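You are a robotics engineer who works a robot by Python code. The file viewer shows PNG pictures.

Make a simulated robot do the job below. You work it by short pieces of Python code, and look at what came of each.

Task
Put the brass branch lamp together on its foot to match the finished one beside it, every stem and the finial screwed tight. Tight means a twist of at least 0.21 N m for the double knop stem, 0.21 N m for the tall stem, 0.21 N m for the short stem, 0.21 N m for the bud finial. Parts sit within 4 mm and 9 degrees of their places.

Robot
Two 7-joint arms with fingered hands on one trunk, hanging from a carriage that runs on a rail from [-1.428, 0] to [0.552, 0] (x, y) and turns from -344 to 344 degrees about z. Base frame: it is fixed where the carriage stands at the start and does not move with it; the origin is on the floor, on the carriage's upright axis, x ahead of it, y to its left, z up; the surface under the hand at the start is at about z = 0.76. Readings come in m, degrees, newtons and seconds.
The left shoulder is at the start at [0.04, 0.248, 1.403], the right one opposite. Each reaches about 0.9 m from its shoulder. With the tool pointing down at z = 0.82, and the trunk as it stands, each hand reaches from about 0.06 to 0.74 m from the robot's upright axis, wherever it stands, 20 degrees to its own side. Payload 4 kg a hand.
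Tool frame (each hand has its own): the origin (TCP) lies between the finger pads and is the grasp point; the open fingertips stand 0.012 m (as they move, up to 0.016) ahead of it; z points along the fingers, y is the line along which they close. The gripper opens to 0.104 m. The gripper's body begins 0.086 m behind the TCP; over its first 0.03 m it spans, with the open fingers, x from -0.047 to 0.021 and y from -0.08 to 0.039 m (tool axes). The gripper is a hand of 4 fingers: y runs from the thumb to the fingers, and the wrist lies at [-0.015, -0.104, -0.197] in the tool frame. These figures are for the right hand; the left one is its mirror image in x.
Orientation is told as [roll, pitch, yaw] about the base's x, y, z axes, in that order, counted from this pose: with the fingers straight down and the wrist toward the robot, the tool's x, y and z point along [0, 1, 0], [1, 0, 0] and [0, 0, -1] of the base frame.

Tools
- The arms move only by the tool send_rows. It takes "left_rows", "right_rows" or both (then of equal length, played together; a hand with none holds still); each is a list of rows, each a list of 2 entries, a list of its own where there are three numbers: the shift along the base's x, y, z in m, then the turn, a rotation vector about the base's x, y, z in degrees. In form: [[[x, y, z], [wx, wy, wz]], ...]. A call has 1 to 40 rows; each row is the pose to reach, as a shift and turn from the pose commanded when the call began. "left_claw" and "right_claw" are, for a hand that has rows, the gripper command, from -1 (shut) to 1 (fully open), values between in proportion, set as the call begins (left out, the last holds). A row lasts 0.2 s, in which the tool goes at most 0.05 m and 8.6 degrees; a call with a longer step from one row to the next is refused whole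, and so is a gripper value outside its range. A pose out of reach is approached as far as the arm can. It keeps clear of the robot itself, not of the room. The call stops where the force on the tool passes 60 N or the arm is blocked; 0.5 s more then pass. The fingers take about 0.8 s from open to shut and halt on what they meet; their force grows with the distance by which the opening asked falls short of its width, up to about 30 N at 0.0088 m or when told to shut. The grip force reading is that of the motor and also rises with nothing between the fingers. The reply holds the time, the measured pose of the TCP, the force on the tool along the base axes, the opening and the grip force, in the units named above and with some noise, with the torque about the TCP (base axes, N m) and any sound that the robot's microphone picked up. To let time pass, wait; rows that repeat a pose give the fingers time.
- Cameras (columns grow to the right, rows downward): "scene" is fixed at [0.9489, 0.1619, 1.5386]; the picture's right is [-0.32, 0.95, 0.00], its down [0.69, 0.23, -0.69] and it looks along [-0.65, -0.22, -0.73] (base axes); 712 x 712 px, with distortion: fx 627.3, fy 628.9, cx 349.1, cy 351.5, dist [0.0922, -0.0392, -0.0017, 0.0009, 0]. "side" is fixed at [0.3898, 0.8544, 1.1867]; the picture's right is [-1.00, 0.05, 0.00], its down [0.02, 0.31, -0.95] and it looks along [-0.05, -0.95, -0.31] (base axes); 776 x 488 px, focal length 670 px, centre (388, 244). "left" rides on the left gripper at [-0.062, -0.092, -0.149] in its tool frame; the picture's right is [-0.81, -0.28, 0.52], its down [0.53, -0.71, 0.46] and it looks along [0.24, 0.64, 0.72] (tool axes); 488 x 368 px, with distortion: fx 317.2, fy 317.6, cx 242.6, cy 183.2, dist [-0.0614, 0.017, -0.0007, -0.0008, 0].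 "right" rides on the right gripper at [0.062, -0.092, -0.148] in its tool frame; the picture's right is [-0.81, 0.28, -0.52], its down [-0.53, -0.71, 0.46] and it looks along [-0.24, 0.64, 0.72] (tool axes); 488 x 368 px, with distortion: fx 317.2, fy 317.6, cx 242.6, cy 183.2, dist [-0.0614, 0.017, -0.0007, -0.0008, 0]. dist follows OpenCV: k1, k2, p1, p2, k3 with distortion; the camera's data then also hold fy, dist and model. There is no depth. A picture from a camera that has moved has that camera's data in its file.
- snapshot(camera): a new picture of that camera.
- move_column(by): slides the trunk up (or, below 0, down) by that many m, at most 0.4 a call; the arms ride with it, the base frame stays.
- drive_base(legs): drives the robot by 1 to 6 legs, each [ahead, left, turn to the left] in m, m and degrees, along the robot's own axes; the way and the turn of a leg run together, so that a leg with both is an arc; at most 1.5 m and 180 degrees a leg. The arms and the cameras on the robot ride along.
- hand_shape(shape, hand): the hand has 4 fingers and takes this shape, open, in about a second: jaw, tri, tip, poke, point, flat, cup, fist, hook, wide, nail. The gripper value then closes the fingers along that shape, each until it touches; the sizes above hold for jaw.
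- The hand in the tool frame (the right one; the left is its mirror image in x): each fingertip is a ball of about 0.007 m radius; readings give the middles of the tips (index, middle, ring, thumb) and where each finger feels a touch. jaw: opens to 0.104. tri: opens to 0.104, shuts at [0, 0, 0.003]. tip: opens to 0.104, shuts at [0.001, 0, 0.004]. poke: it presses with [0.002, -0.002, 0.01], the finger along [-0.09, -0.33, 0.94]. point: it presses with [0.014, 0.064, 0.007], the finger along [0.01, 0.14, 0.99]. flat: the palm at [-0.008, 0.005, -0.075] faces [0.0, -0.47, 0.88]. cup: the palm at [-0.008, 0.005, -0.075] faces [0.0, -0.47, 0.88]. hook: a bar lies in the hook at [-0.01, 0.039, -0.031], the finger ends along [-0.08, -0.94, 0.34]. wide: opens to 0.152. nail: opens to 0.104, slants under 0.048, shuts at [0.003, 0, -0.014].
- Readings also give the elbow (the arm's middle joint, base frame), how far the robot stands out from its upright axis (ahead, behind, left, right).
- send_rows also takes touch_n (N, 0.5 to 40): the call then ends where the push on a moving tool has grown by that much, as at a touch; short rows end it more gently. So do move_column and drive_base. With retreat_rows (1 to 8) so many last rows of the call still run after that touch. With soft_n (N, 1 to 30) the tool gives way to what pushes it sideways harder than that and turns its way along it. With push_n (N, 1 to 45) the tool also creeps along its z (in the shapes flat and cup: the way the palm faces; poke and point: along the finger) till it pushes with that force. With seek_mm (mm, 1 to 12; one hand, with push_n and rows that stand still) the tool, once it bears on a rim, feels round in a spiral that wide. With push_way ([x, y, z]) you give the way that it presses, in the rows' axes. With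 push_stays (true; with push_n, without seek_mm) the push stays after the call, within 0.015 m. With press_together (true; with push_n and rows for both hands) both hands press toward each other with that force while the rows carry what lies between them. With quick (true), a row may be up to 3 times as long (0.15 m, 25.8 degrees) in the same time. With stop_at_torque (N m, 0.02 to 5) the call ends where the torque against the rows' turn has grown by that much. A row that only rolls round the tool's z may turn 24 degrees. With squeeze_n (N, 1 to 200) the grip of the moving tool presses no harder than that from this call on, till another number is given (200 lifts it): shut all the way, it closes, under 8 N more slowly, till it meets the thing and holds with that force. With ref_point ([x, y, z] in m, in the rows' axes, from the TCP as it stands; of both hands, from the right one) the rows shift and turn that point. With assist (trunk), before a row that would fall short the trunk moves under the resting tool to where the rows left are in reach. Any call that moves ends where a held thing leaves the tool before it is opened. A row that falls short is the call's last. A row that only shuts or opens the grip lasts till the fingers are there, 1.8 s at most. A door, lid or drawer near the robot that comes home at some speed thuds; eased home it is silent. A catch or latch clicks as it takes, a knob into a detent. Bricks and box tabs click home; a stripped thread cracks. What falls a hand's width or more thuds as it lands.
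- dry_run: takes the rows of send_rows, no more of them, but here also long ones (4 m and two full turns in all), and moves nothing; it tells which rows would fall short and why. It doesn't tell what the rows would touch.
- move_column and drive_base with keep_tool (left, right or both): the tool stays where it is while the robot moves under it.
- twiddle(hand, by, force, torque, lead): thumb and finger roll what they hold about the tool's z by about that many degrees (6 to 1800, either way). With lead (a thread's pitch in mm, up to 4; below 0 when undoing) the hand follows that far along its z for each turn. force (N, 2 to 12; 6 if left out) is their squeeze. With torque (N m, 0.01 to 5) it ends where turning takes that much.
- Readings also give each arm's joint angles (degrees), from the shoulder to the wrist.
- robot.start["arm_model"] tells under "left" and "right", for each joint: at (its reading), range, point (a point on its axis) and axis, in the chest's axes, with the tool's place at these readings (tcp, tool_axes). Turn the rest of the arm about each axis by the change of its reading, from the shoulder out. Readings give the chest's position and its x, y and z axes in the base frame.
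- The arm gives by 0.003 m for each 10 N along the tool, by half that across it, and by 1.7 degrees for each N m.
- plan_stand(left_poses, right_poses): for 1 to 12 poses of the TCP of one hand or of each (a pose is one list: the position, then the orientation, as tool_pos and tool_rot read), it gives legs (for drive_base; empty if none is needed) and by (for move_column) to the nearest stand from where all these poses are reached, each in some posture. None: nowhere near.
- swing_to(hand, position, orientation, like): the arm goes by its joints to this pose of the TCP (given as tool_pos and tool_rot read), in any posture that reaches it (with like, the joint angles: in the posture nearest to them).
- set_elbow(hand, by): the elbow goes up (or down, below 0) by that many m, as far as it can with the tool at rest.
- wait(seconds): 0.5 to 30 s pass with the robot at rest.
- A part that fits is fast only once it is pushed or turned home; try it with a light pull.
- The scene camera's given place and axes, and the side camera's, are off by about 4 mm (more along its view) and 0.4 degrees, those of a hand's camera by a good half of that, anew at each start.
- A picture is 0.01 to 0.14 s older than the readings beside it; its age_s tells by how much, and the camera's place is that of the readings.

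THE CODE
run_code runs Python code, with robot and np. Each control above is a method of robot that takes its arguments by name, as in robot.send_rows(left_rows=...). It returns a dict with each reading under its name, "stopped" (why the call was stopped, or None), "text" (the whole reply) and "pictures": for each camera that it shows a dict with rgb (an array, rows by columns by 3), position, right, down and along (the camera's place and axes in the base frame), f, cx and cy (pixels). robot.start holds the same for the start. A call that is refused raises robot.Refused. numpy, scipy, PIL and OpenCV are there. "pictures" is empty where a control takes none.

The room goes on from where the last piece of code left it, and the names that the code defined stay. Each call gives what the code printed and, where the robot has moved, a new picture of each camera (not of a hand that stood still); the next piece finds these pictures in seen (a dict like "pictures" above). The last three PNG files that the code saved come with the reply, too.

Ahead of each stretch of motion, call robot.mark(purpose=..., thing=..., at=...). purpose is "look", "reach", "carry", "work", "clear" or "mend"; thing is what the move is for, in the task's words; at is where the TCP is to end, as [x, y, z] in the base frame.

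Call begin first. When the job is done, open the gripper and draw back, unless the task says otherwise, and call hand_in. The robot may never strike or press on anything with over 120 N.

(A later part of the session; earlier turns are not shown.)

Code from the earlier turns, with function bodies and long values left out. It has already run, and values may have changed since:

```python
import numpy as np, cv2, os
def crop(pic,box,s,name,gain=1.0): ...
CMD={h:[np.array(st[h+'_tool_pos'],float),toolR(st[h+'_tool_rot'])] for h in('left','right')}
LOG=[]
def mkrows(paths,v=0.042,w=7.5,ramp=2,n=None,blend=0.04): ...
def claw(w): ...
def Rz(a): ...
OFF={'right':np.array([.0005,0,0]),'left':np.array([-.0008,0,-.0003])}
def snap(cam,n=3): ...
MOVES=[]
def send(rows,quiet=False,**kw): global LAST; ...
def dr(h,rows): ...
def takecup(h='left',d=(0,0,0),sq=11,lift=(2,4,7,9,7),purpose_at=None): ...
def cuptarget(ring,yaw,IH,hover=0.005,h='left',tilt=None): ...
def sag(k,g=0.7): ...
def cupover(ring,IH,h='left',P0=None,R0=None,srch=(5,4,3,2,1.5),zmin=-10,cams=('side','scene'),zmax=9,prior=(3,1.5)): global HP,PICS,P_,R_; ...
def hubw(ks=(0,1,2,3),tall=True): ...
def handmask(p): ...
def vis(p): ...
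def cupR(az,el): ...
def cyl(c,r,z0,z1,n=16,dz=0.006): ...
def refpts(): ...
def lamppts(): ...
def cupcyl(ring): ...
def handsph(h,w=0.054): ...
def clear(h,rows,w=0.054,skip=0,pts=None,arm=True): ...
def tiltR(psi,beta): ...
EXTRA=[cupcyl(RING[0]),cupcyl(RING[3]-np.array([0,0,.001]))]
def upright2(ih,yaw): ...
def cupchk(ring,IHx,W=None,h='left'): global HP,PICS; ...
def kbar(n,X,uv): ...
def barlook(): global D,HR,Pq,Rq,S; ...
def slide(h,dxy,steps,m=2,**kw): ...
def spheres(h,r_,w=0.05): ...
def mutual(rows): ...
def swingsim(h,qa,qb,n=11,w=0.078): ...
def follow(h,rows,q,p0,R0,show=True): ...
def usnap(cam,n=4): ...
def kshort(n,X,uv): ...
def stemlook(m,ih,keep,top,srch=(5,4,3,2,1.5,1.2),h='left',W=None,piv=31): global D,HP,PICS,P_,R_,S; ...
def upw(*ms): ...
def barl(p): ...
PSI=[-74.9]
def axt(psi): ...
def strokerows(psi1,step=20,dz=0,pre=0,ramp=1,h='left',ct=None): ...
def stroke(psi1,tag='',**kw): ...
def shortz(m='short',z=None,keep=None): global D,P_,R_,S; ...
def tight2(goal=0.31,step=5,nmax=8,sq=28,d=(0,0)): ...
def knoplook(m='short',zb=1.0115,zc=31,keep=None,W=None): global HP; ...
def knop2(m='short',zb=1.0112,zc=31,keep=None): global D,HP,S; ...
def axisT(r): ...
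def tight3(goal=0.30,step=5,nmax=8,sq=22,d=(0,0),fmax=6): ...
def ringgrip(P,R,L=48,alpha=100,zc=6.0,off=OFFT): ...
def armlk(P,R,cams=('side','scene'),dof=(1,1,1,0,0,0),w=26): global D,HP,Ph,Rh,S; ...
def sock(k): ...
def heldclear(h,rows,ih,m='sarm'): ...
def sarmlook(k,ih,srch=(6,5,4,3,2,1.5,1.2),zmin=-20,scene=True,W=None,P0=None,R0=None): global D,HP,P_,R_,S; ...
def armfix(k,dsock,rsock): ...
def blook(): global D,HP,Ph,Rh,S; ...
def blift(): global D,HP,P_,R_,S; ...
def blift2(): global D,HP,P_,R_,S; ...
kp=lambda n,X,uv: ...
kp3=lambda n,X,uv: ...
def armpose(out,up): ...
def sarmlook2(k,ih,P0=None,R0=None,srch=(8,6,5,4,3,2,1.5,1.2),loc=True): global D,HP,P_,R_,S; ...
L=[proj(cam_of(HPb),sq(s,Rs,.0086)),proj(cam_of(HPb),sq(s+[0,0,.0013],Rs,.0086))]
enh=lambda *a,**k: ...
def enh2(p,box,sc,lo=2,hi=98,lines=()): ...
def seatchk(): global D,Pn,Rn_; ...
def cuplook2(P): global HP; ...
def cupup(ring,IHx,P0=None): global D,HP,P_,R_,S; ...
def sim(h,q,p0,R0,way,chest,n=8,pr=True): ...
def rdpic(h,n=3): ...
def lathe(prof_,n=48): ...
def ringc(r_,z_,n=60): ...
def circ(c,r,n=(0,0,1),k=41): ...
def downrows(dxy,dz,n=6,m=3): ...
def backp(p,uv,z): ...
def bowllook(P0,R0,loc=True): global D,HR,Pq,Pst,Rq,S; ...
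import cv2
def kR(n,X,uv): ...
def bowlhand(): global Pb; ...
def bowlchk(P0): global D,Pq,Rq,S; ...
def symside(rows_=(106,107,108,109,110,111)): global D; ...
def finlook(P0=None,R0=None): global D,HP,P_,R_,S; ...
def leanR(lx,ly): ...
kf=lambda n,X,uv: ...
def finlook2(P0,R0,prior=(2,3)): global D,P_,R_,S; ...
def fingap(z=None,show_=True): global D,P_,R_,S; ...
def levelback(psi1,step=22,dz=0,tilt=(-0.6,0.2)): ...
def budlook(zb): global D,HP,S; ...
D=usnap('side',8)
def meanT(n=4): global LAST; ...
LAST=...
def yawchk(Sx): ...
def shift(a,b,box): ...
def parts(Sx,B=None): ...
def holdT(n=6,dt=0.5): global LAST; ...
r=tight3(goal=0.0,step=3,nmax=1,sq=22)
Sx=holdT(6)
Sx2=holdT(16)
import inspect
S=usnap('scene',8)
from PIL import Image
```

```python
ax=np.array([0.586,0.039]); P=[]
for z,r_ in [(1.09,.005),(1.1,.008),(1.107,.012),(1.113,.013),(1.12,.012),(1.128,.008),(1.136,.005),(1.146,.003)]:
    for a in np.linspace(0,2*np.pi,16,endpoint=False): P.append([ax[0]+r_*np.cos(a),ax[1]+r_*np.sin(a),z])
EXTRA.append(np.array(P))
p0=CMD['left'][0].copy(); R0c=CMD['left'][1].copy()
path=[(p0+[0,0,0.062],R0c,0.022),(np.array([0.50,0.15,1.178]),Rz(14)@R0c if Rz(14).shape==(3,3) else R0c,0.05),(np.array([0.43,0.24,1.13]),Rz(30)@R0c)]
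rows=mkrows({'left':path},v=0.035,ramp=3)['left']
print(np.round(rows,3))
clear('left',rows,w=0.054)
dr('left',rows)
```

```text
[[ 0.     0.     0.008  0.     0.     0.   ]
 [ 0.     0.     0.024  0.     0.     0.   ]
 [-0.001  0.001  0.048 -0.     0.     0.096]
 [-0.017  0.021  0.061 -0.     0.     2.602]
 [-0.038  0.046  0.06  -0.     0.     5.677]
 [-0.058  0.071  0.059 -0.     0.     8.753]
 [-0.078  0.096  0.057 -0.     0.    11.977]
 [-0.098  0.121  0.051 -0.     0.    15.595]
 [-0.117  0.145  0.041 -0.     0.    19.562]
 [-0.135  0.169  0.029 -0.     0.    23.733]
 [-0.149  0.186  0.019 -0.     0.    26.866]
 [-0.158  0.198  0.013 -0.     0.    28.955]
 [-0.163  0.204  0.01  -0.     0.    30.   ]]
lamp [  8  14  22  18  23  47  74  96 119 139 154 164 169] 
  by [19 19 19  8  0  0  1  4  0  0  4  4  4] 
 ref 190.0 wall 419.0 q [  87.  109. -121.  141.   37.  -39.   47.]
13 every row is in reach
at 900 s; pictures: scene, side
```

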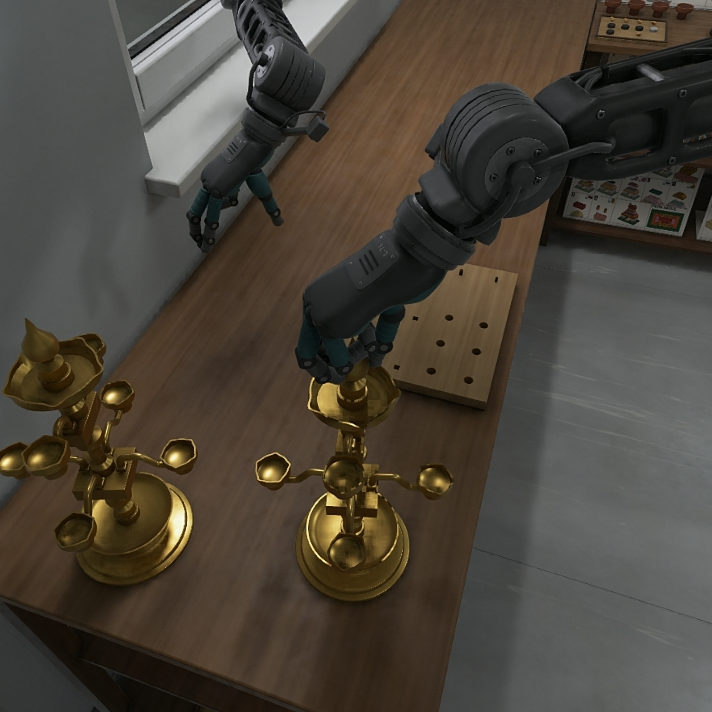

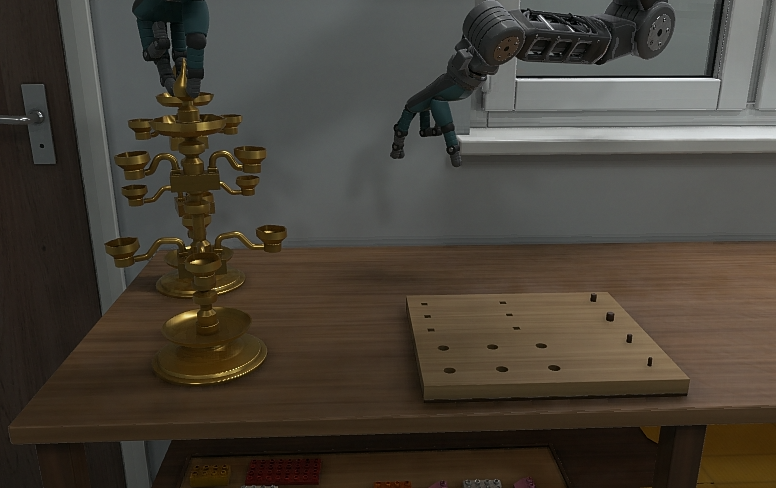

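```python
path=[(p0+[0,0,0.064],R0c,0.018),(np.array([0.53,0.15,1.18]),Rz(10)@R0c,0.05),(np.array([0.49,0.25,1.13]),Rz(24)@R0c)]
rows=mkrows({'left':path},v=0.035,ramp=3)['left']
rows=np.vstack([np.zeros((1,6)),[[0,0,0.002,0,0,0]],rows])
clear('left',rows,w=0.054); t=dr('left',rows)
assert 'every row is in reach' in t
robot.mark(purpose='clear',thing='bud finial',at=[0.49,0.25,1.13])
r=send({'left':rows},left_claw=claw(0.056))
print([l for l in r['text'].split('\n') if 'sound' in l or 'hear' in l or 'short' in l or 'stopped' in l])
```

```text
lamp [  7   7   8  14  22  19  24  50  77  99 119 136 146 151] 
  by [19 19 19 19 19  0  0  0  4  4  0  0  4  4] 
 ref 187.0 wall 419.0 q [ 54. 101. -86. 131.  48. -30.  40.]
14 every row is in reach
t 904.5 stopped: None
  left pos [0.4857, 0.2527, 1.128] rot [0.0, -0.2, -29.4] d(mm) [-4.3  2.7 -2. ] F [0.0, -0.5, -0.3] T [0.01, 0.01, -0.01] w 0.056 ff 0.1
    q [55.1, 101.1, -86.8, 131.0, 46.4, -30.4, 41.9] elbow [0.1893, 0.5397, 1.4978] tips [[-0.0093, 0.0345, 0.0038], [0.0077, 0.0346, 0.0031], [0.0245, -0.0065, -0.0557], [-0.0002, -0.0355, 0.0027]]
[]
at 904 s; pictures: scene, left, side
```

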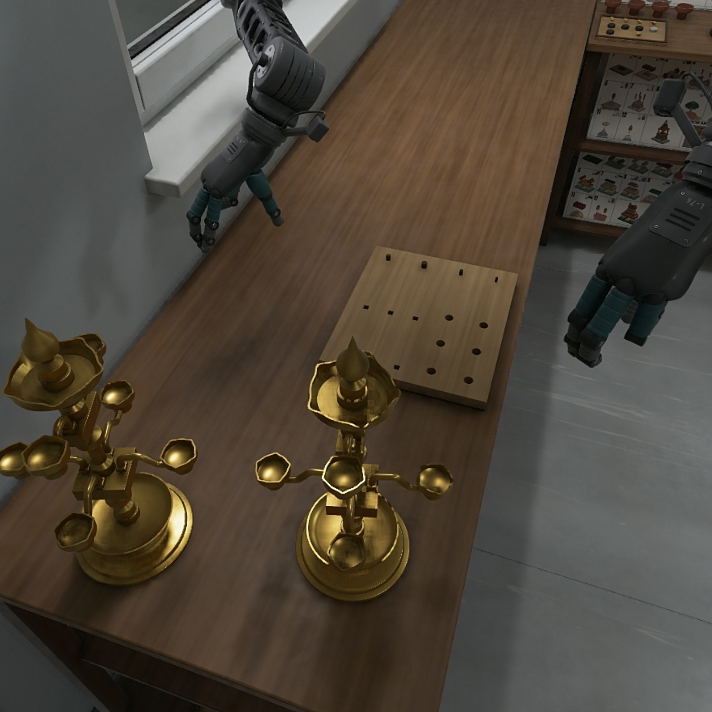

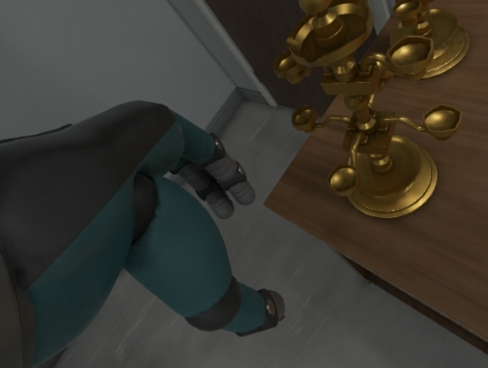

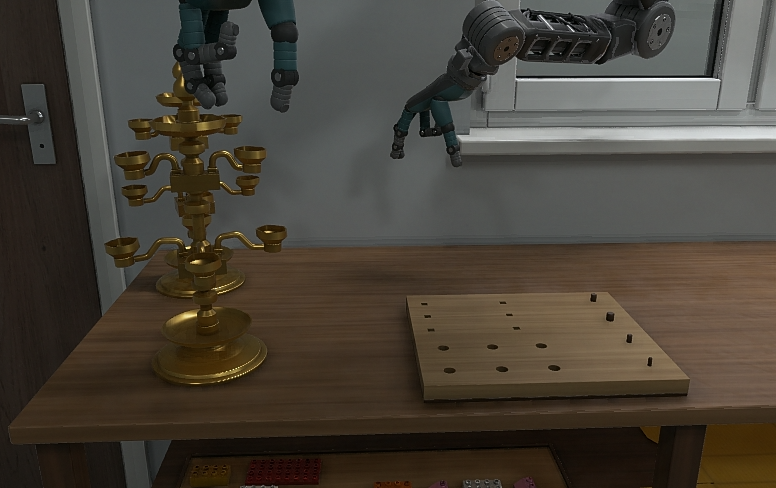

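```python
S=usnap('scene',10); print(parts(S)); _=yawchk(S)
D=usnap('side',10); L=usnap('left',8)
print(S['rgb'].shape,D['rgb'].shape,L['rgb'].shape)
import cv2
def crop(p,box,sc,g=0.7):
    k=p['rgb'].shape[1]/{'s':712,'d':776,'l':488}[box[4]]
    a=p['rgb'][int(box[1]*k):int(box[3]*k),int(box[0]*k):int(box[2]*k)].astype(float)
    a=(np.clip(a/255,0,1)**g*255).astype(np.uint8)
    return cv2.resize(a,None,fx=sc/k,fy=sc/k,interpolation=cv2.INTER_CUBIC)
Image.fromarray(crop(S,(0,300,470,620,'s'),3)).save('f1.png')
Image.fromarray(crop(D,(90,40,310,400,'d'),3.5)).save('f2.png')
Image.fromarray(crop(L,(255,0,488,235,'l'),4.5)).save('f3.png')
```

```text
upper -2.85 deg, lower -0.47 deg, bowl spout px [-0.91 -1.62]
upper turned -3.47 lower turned 0.6
Traceback (most recent call last):
  File "code360", line 2, in <module>
    D=usnap('side',10); L=usnap('left',8)
                          ~~~~~^^^^^^^^^^
  File "code221", line 4, in usnap
    p=snap(cam,n); c=dict(fix(p)); c['cx']=c['cx']+DU[cam][0]; c['cy']=c['cy']+DU[cam][1]; p['cam']=c; return p
                                                   ~~^^^^^
KeyError: 'left'
at 904 s; pictures: none, as the robot has not moved
```

```python
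import cv2
L=snap('left',8)
print(S['rgb'].shape,D['rgb'].shape,L['rgb'].shape)
def crop_(p,box,sc,g=0.7):
    k=p['rgb'].shape[1]/{'s':712,'d':776,'l':488}[box[4]]
    a=p['rgb'][int(box[1]*k):int(box[3]*k),int(box[0]*k):int(box[2]*k)].astype(float)
    a=(np.clip(a/255,0,1)**g*255).astype(np.uint8)
    return cv2.resize(a,None,fx=sc/k,fy=sc/k,interpolation=cv2.INTER_CUBIC)
Image.fromarray(crop_(S,(0,300,470,620,'s'),3)).save('f1.png')
Image.fromarray(crop_(D,(90,40,310,400,'d'),3.5)).save('f2.png')
Image.fromarray(crop_(L,(255,0,488,235,'l'),4.5)).save('f3.png')
```

```text
(712, 712, 3) (488, 776, 3) (368, 488, 3)
at 904 s; pictures: f1.png, f2.png, f3.png
```

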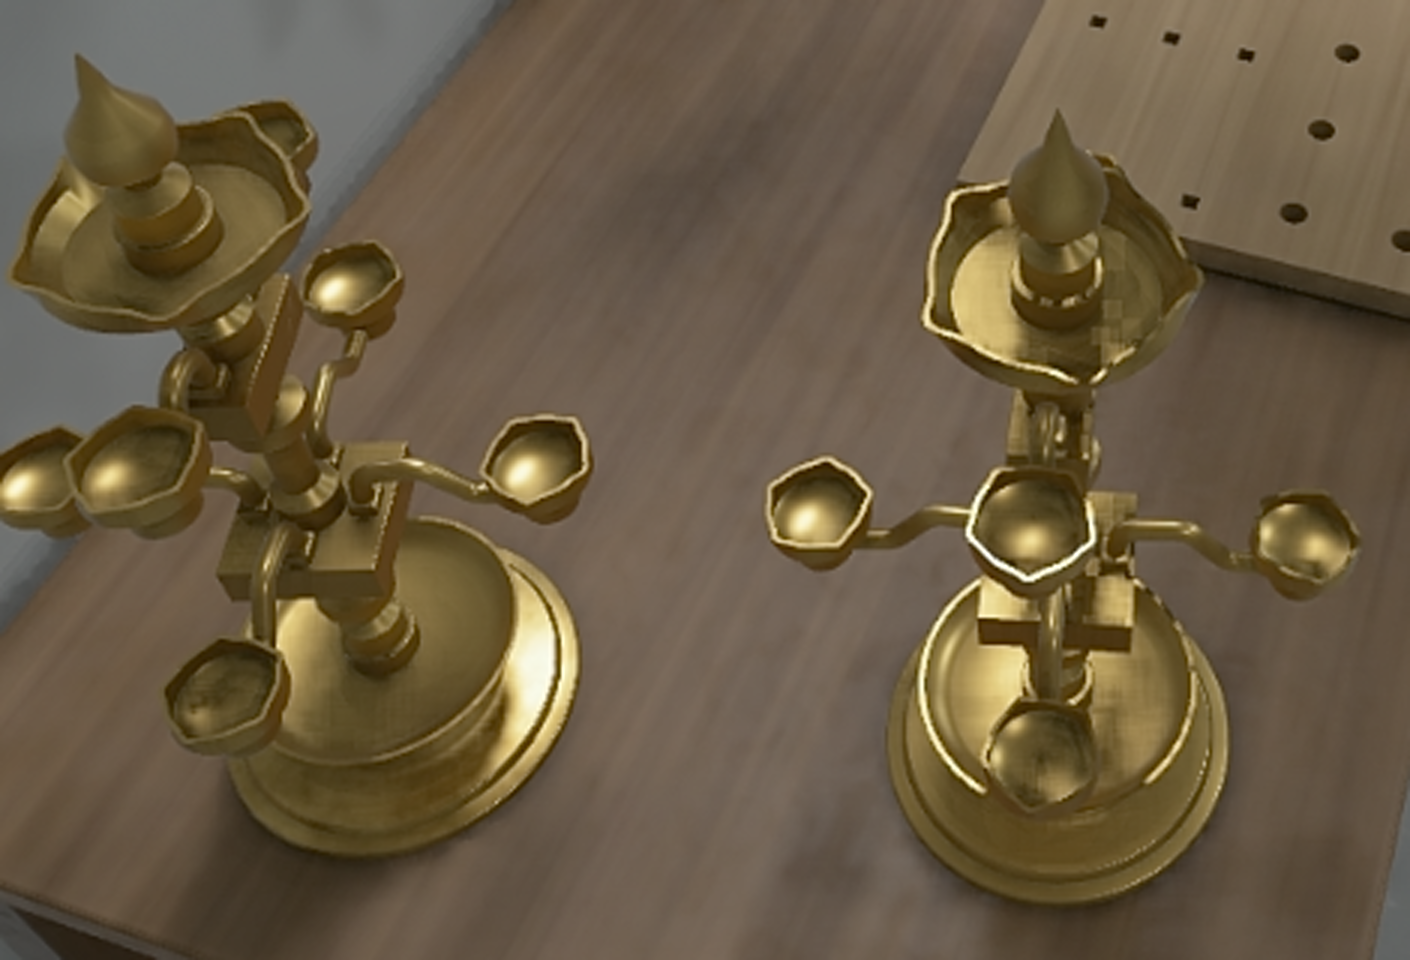

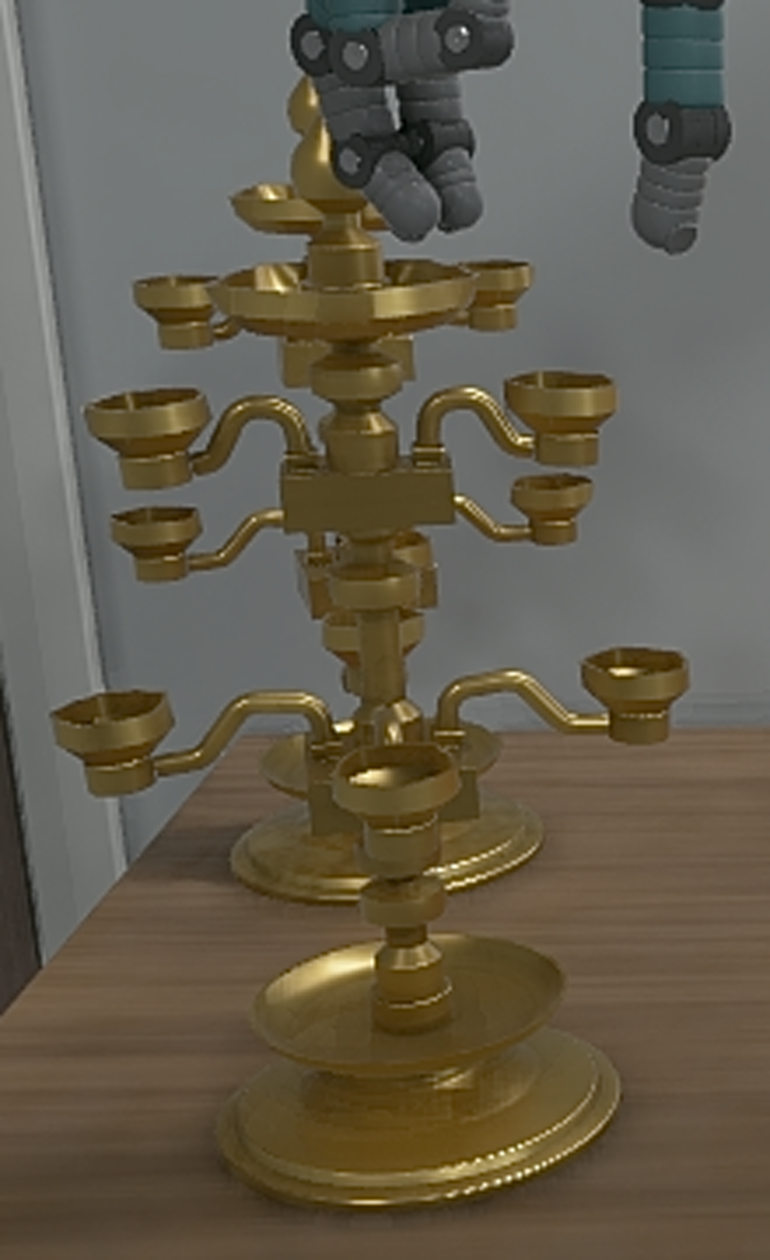

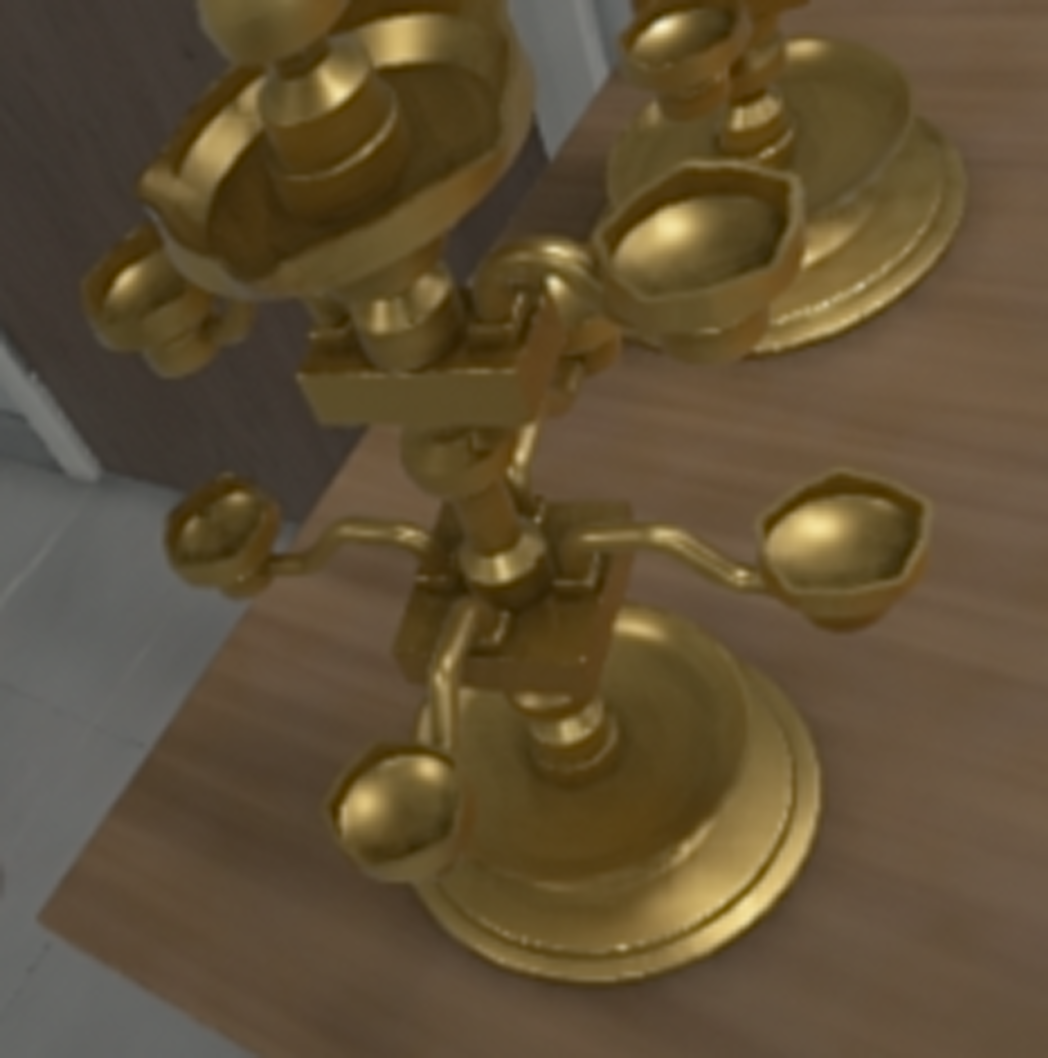

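```python
def ray_(p,uv):
    c=p['cam']; K=np.array([[c['f'],0,c['cx']],[0,c.get('fy',c['f']),c['cy']],[0,0,1.]])
    x=cv2.undistortPoints(np.array([[uv]],float),K,np.array(c.get('dist',[0,0,0,0,0]),float))[0,0]
    d=x[0]*np.array(c['right'])+x[1]*np.array(c['down'])+np.array(c['along']); return np.array(c['position']),d/np.linalg.norm(d)
su=lambda u,v:((u+.5)/3-.5,300+(v+.5)/3-.5); du=lambda u,v:(90+(u+.5)/3.5-.5,40+(v+.5)/3.5-.5)
def tri_(a,b):
    A=np.zeros((3,3)); B=np.zeros(3)
    for o,d in (a,b): M=np.eye(3)-np.outer(d,d); A+=M; B+=M@o
    X=np.linalg.solve(A,B); return X,[np.linalg.norm(np.cross(X-o,d))*1000 for o,d in (a,b)]
def atz(a,z): return a[0]+a[1]*(z-a[0][2])/a[1][2]
for n,s,d in [('mine upper front',(1032,520),(147,402)),('ref upper front',(137,460),(178,284)),('mine lower front',(1040,748),(113,707)),('ref lower front',(225,686),(157,517)),('mine lower +y',(1307,537),(396,767)),('ref lower back',(352,281),(552,483))]:
    X,e=tri_(ray_(S,su(*s)),ray_(D,du(*d))); print(n,X.round(4),np.round(e,1))
def yaw_(a,b): return np.degrees(np.arctan2(a[1]-b[1],a[0]-b[0]))
for zu,zl in [(1.038,0.950)]:
    print('upper from side: mine',atz(ray_(D,du(147,402)),zu).round(4),atz(ray_(D,du(560,382)),zu).round(4))
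    m=atz(ray_(S,su(1058,108)),1.146); rf=atz(ray_(S,su(78,54)),1.146); print('tips at 1.146',m.round(4),rf.round(4))
    um=atz(ray_(S,su(1032,520)),zu); ur=atz(ray_(S,su(137,460)),zu); print('upper yaw mine',yaw_(um,m),np.hypot(*(um-m)[:2]),'ref',yaw_(ur,rf),np.hypot(*(ur-rf)[:2]))
    a=atz(ray_(S,su(819,503)),zl); b=atz(ray_(S,su(1307,537)),zl); print('lower yaw mine',yaw_(b,a)-90,((a+b)/2).round(4))
    a=atz(ray_(S,su(352,281)),zl); b=atz(ray_(S,su(225,686)),zl); print('lower yaw ref',yaw_(b,a),((a+b)/2).round(4))
```

```text
mine upper front [0.6527 0.0534 1.0373] [0.1 0.1]
ref upper front [ 0.7217 -0.2174  1.0406] [0.1 0.1]
mine lower front [0.6738 0.0626 0.9319] [0.3 0.3]
ref lower front [ 0.7413 -0.2103  0.9355] [0.6 0.6]
mine lower +y [0.5631 0.1296 0.9309] [1.2 1.2]
ref lower back [ 0.5721 -0.271   0.9353] [1.8 1.8]
upper from side: mine [0.6513 0.057  1.038 ] [0.518  0.0245 1.038 ]
tips at 1.146 [0.5823 0.0381 1.146 ] [ 0.6545 -0.2441  1.146 ]
upper yaw mine 12.31416851789479 0.07262980420640043 ref 20.54871472645285 0.0703900279695755
lower yaw mine 14.117214995310277 [0.5981 0.0449 0.95  ]
lower yaw ref 19.58476812398357 [ 0.665  -0.2302  0.95  ]
at 904 s; pictures: none, as the robot has not moved
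```

```python
def proj_(p,X):
    c=p['cam']; X=np.atleast_2d(X)-np.array(c['position']); Rm=np.array([c['right'],c['down'],c['along']]); Y=X@Rm.T
    K=np.array([[c['f'],0,c['cx']],[0,c.get('fy',c['f']),c['cy']],[0,0,1.]])
    return cv2.projectPoints(Y.astype(float),np.zeros(3),np.zeros(3),K,np.array(c.get('dist',[0,0,0,0,0]),float))[0][:,0]
def rect_(p,c0,z,half=0.026,ppm=7000):
    n=int(2*half*ppm); g=(np.arange(n)+.5)/ppm-half; YY,XX=np.meshgrid(g,g)   # rows: +x down, cols: +y right
    uv=proj_(p,np.c_[XX.ravel()+c0[0],YY.ravel()+c0[1],np.full(n*n,z)]).reshape(n,n,2).astype(np.float32)
    a=cv2.remap(p['rgb'].astype(np.float32),uv[...,0],uv[...,1],cv2.INTER_CUBIC); a=(np.clip(a/255,0,1)**.7*255).astype(np.uint8).copy()
    m=n//2
    for rr in (0.0165,0.019): cv2.circle(a,(m,m),int(rr*ppm),(0,255,255),1,cv2.LINE_AA)
    cv2.drawMarker(a,(m,m),(255,0,0),cv2.MARKER_CROSS,14,1); return a
cups=[('m l-y',(819,503),.932),('m l+y',(1307,537),.932),('m lf',(1040,748),.932),('m uf',(1032,520),1.0375),('r l+y',(537,458),.934),('r lb',(352,281),.934),('r lf',(225,686),.934),('r uf',(137,460),1.040)]
C={}; T=[]
for n,s,z in cups:
    C[n]=atz(ray_(S,su(*s)),z); a=rect_(S,C[n],z); cv2.putText(a,n,(5,20),0,.7,(255,255,255),2); T.append(a); print(n,C[n].round(4))
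Image.fromarray(np.vstack([np.hstack(T[:4]),np.hstack(T[4:])])).save('f1.png')
```

```text
m l-y [ 0.6097 -0.0472  0.932 ]
m l+y [0.5651 0.1301 0.932 ]
m lf [0.6742 0.0628 0.932 ]
m uf [0.6529 0.0535 1.0375]
r l+y [ 0.6262 -0.1563  0.934 ]
r lb [ 0.5734 -0.2706  0.934 ]
r lf [ 0.7414 -0.2108  0.934 ]
r uf [ 0.7214 -0.2179  1.04  ]
at 904 s; pictures: f1.png
```

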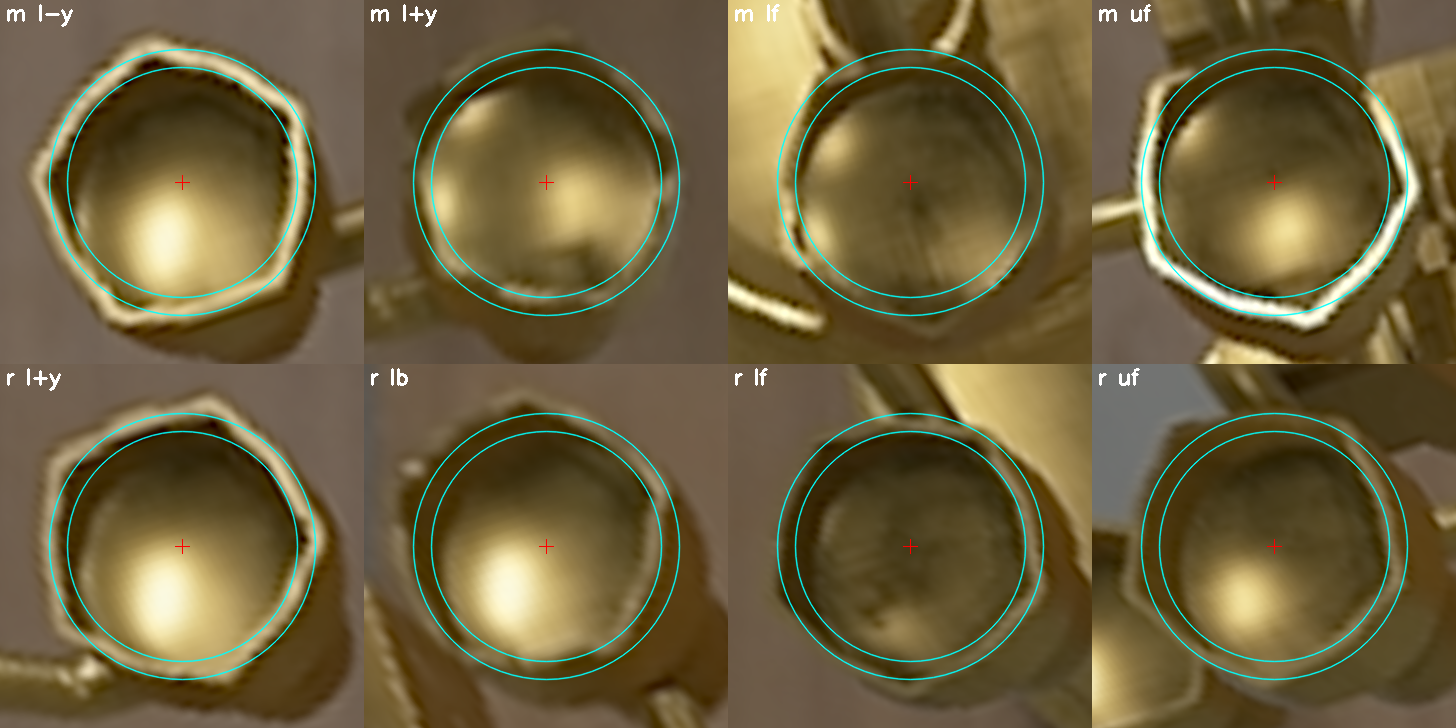

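Request:
hand_in()

```text
Handed in.
```

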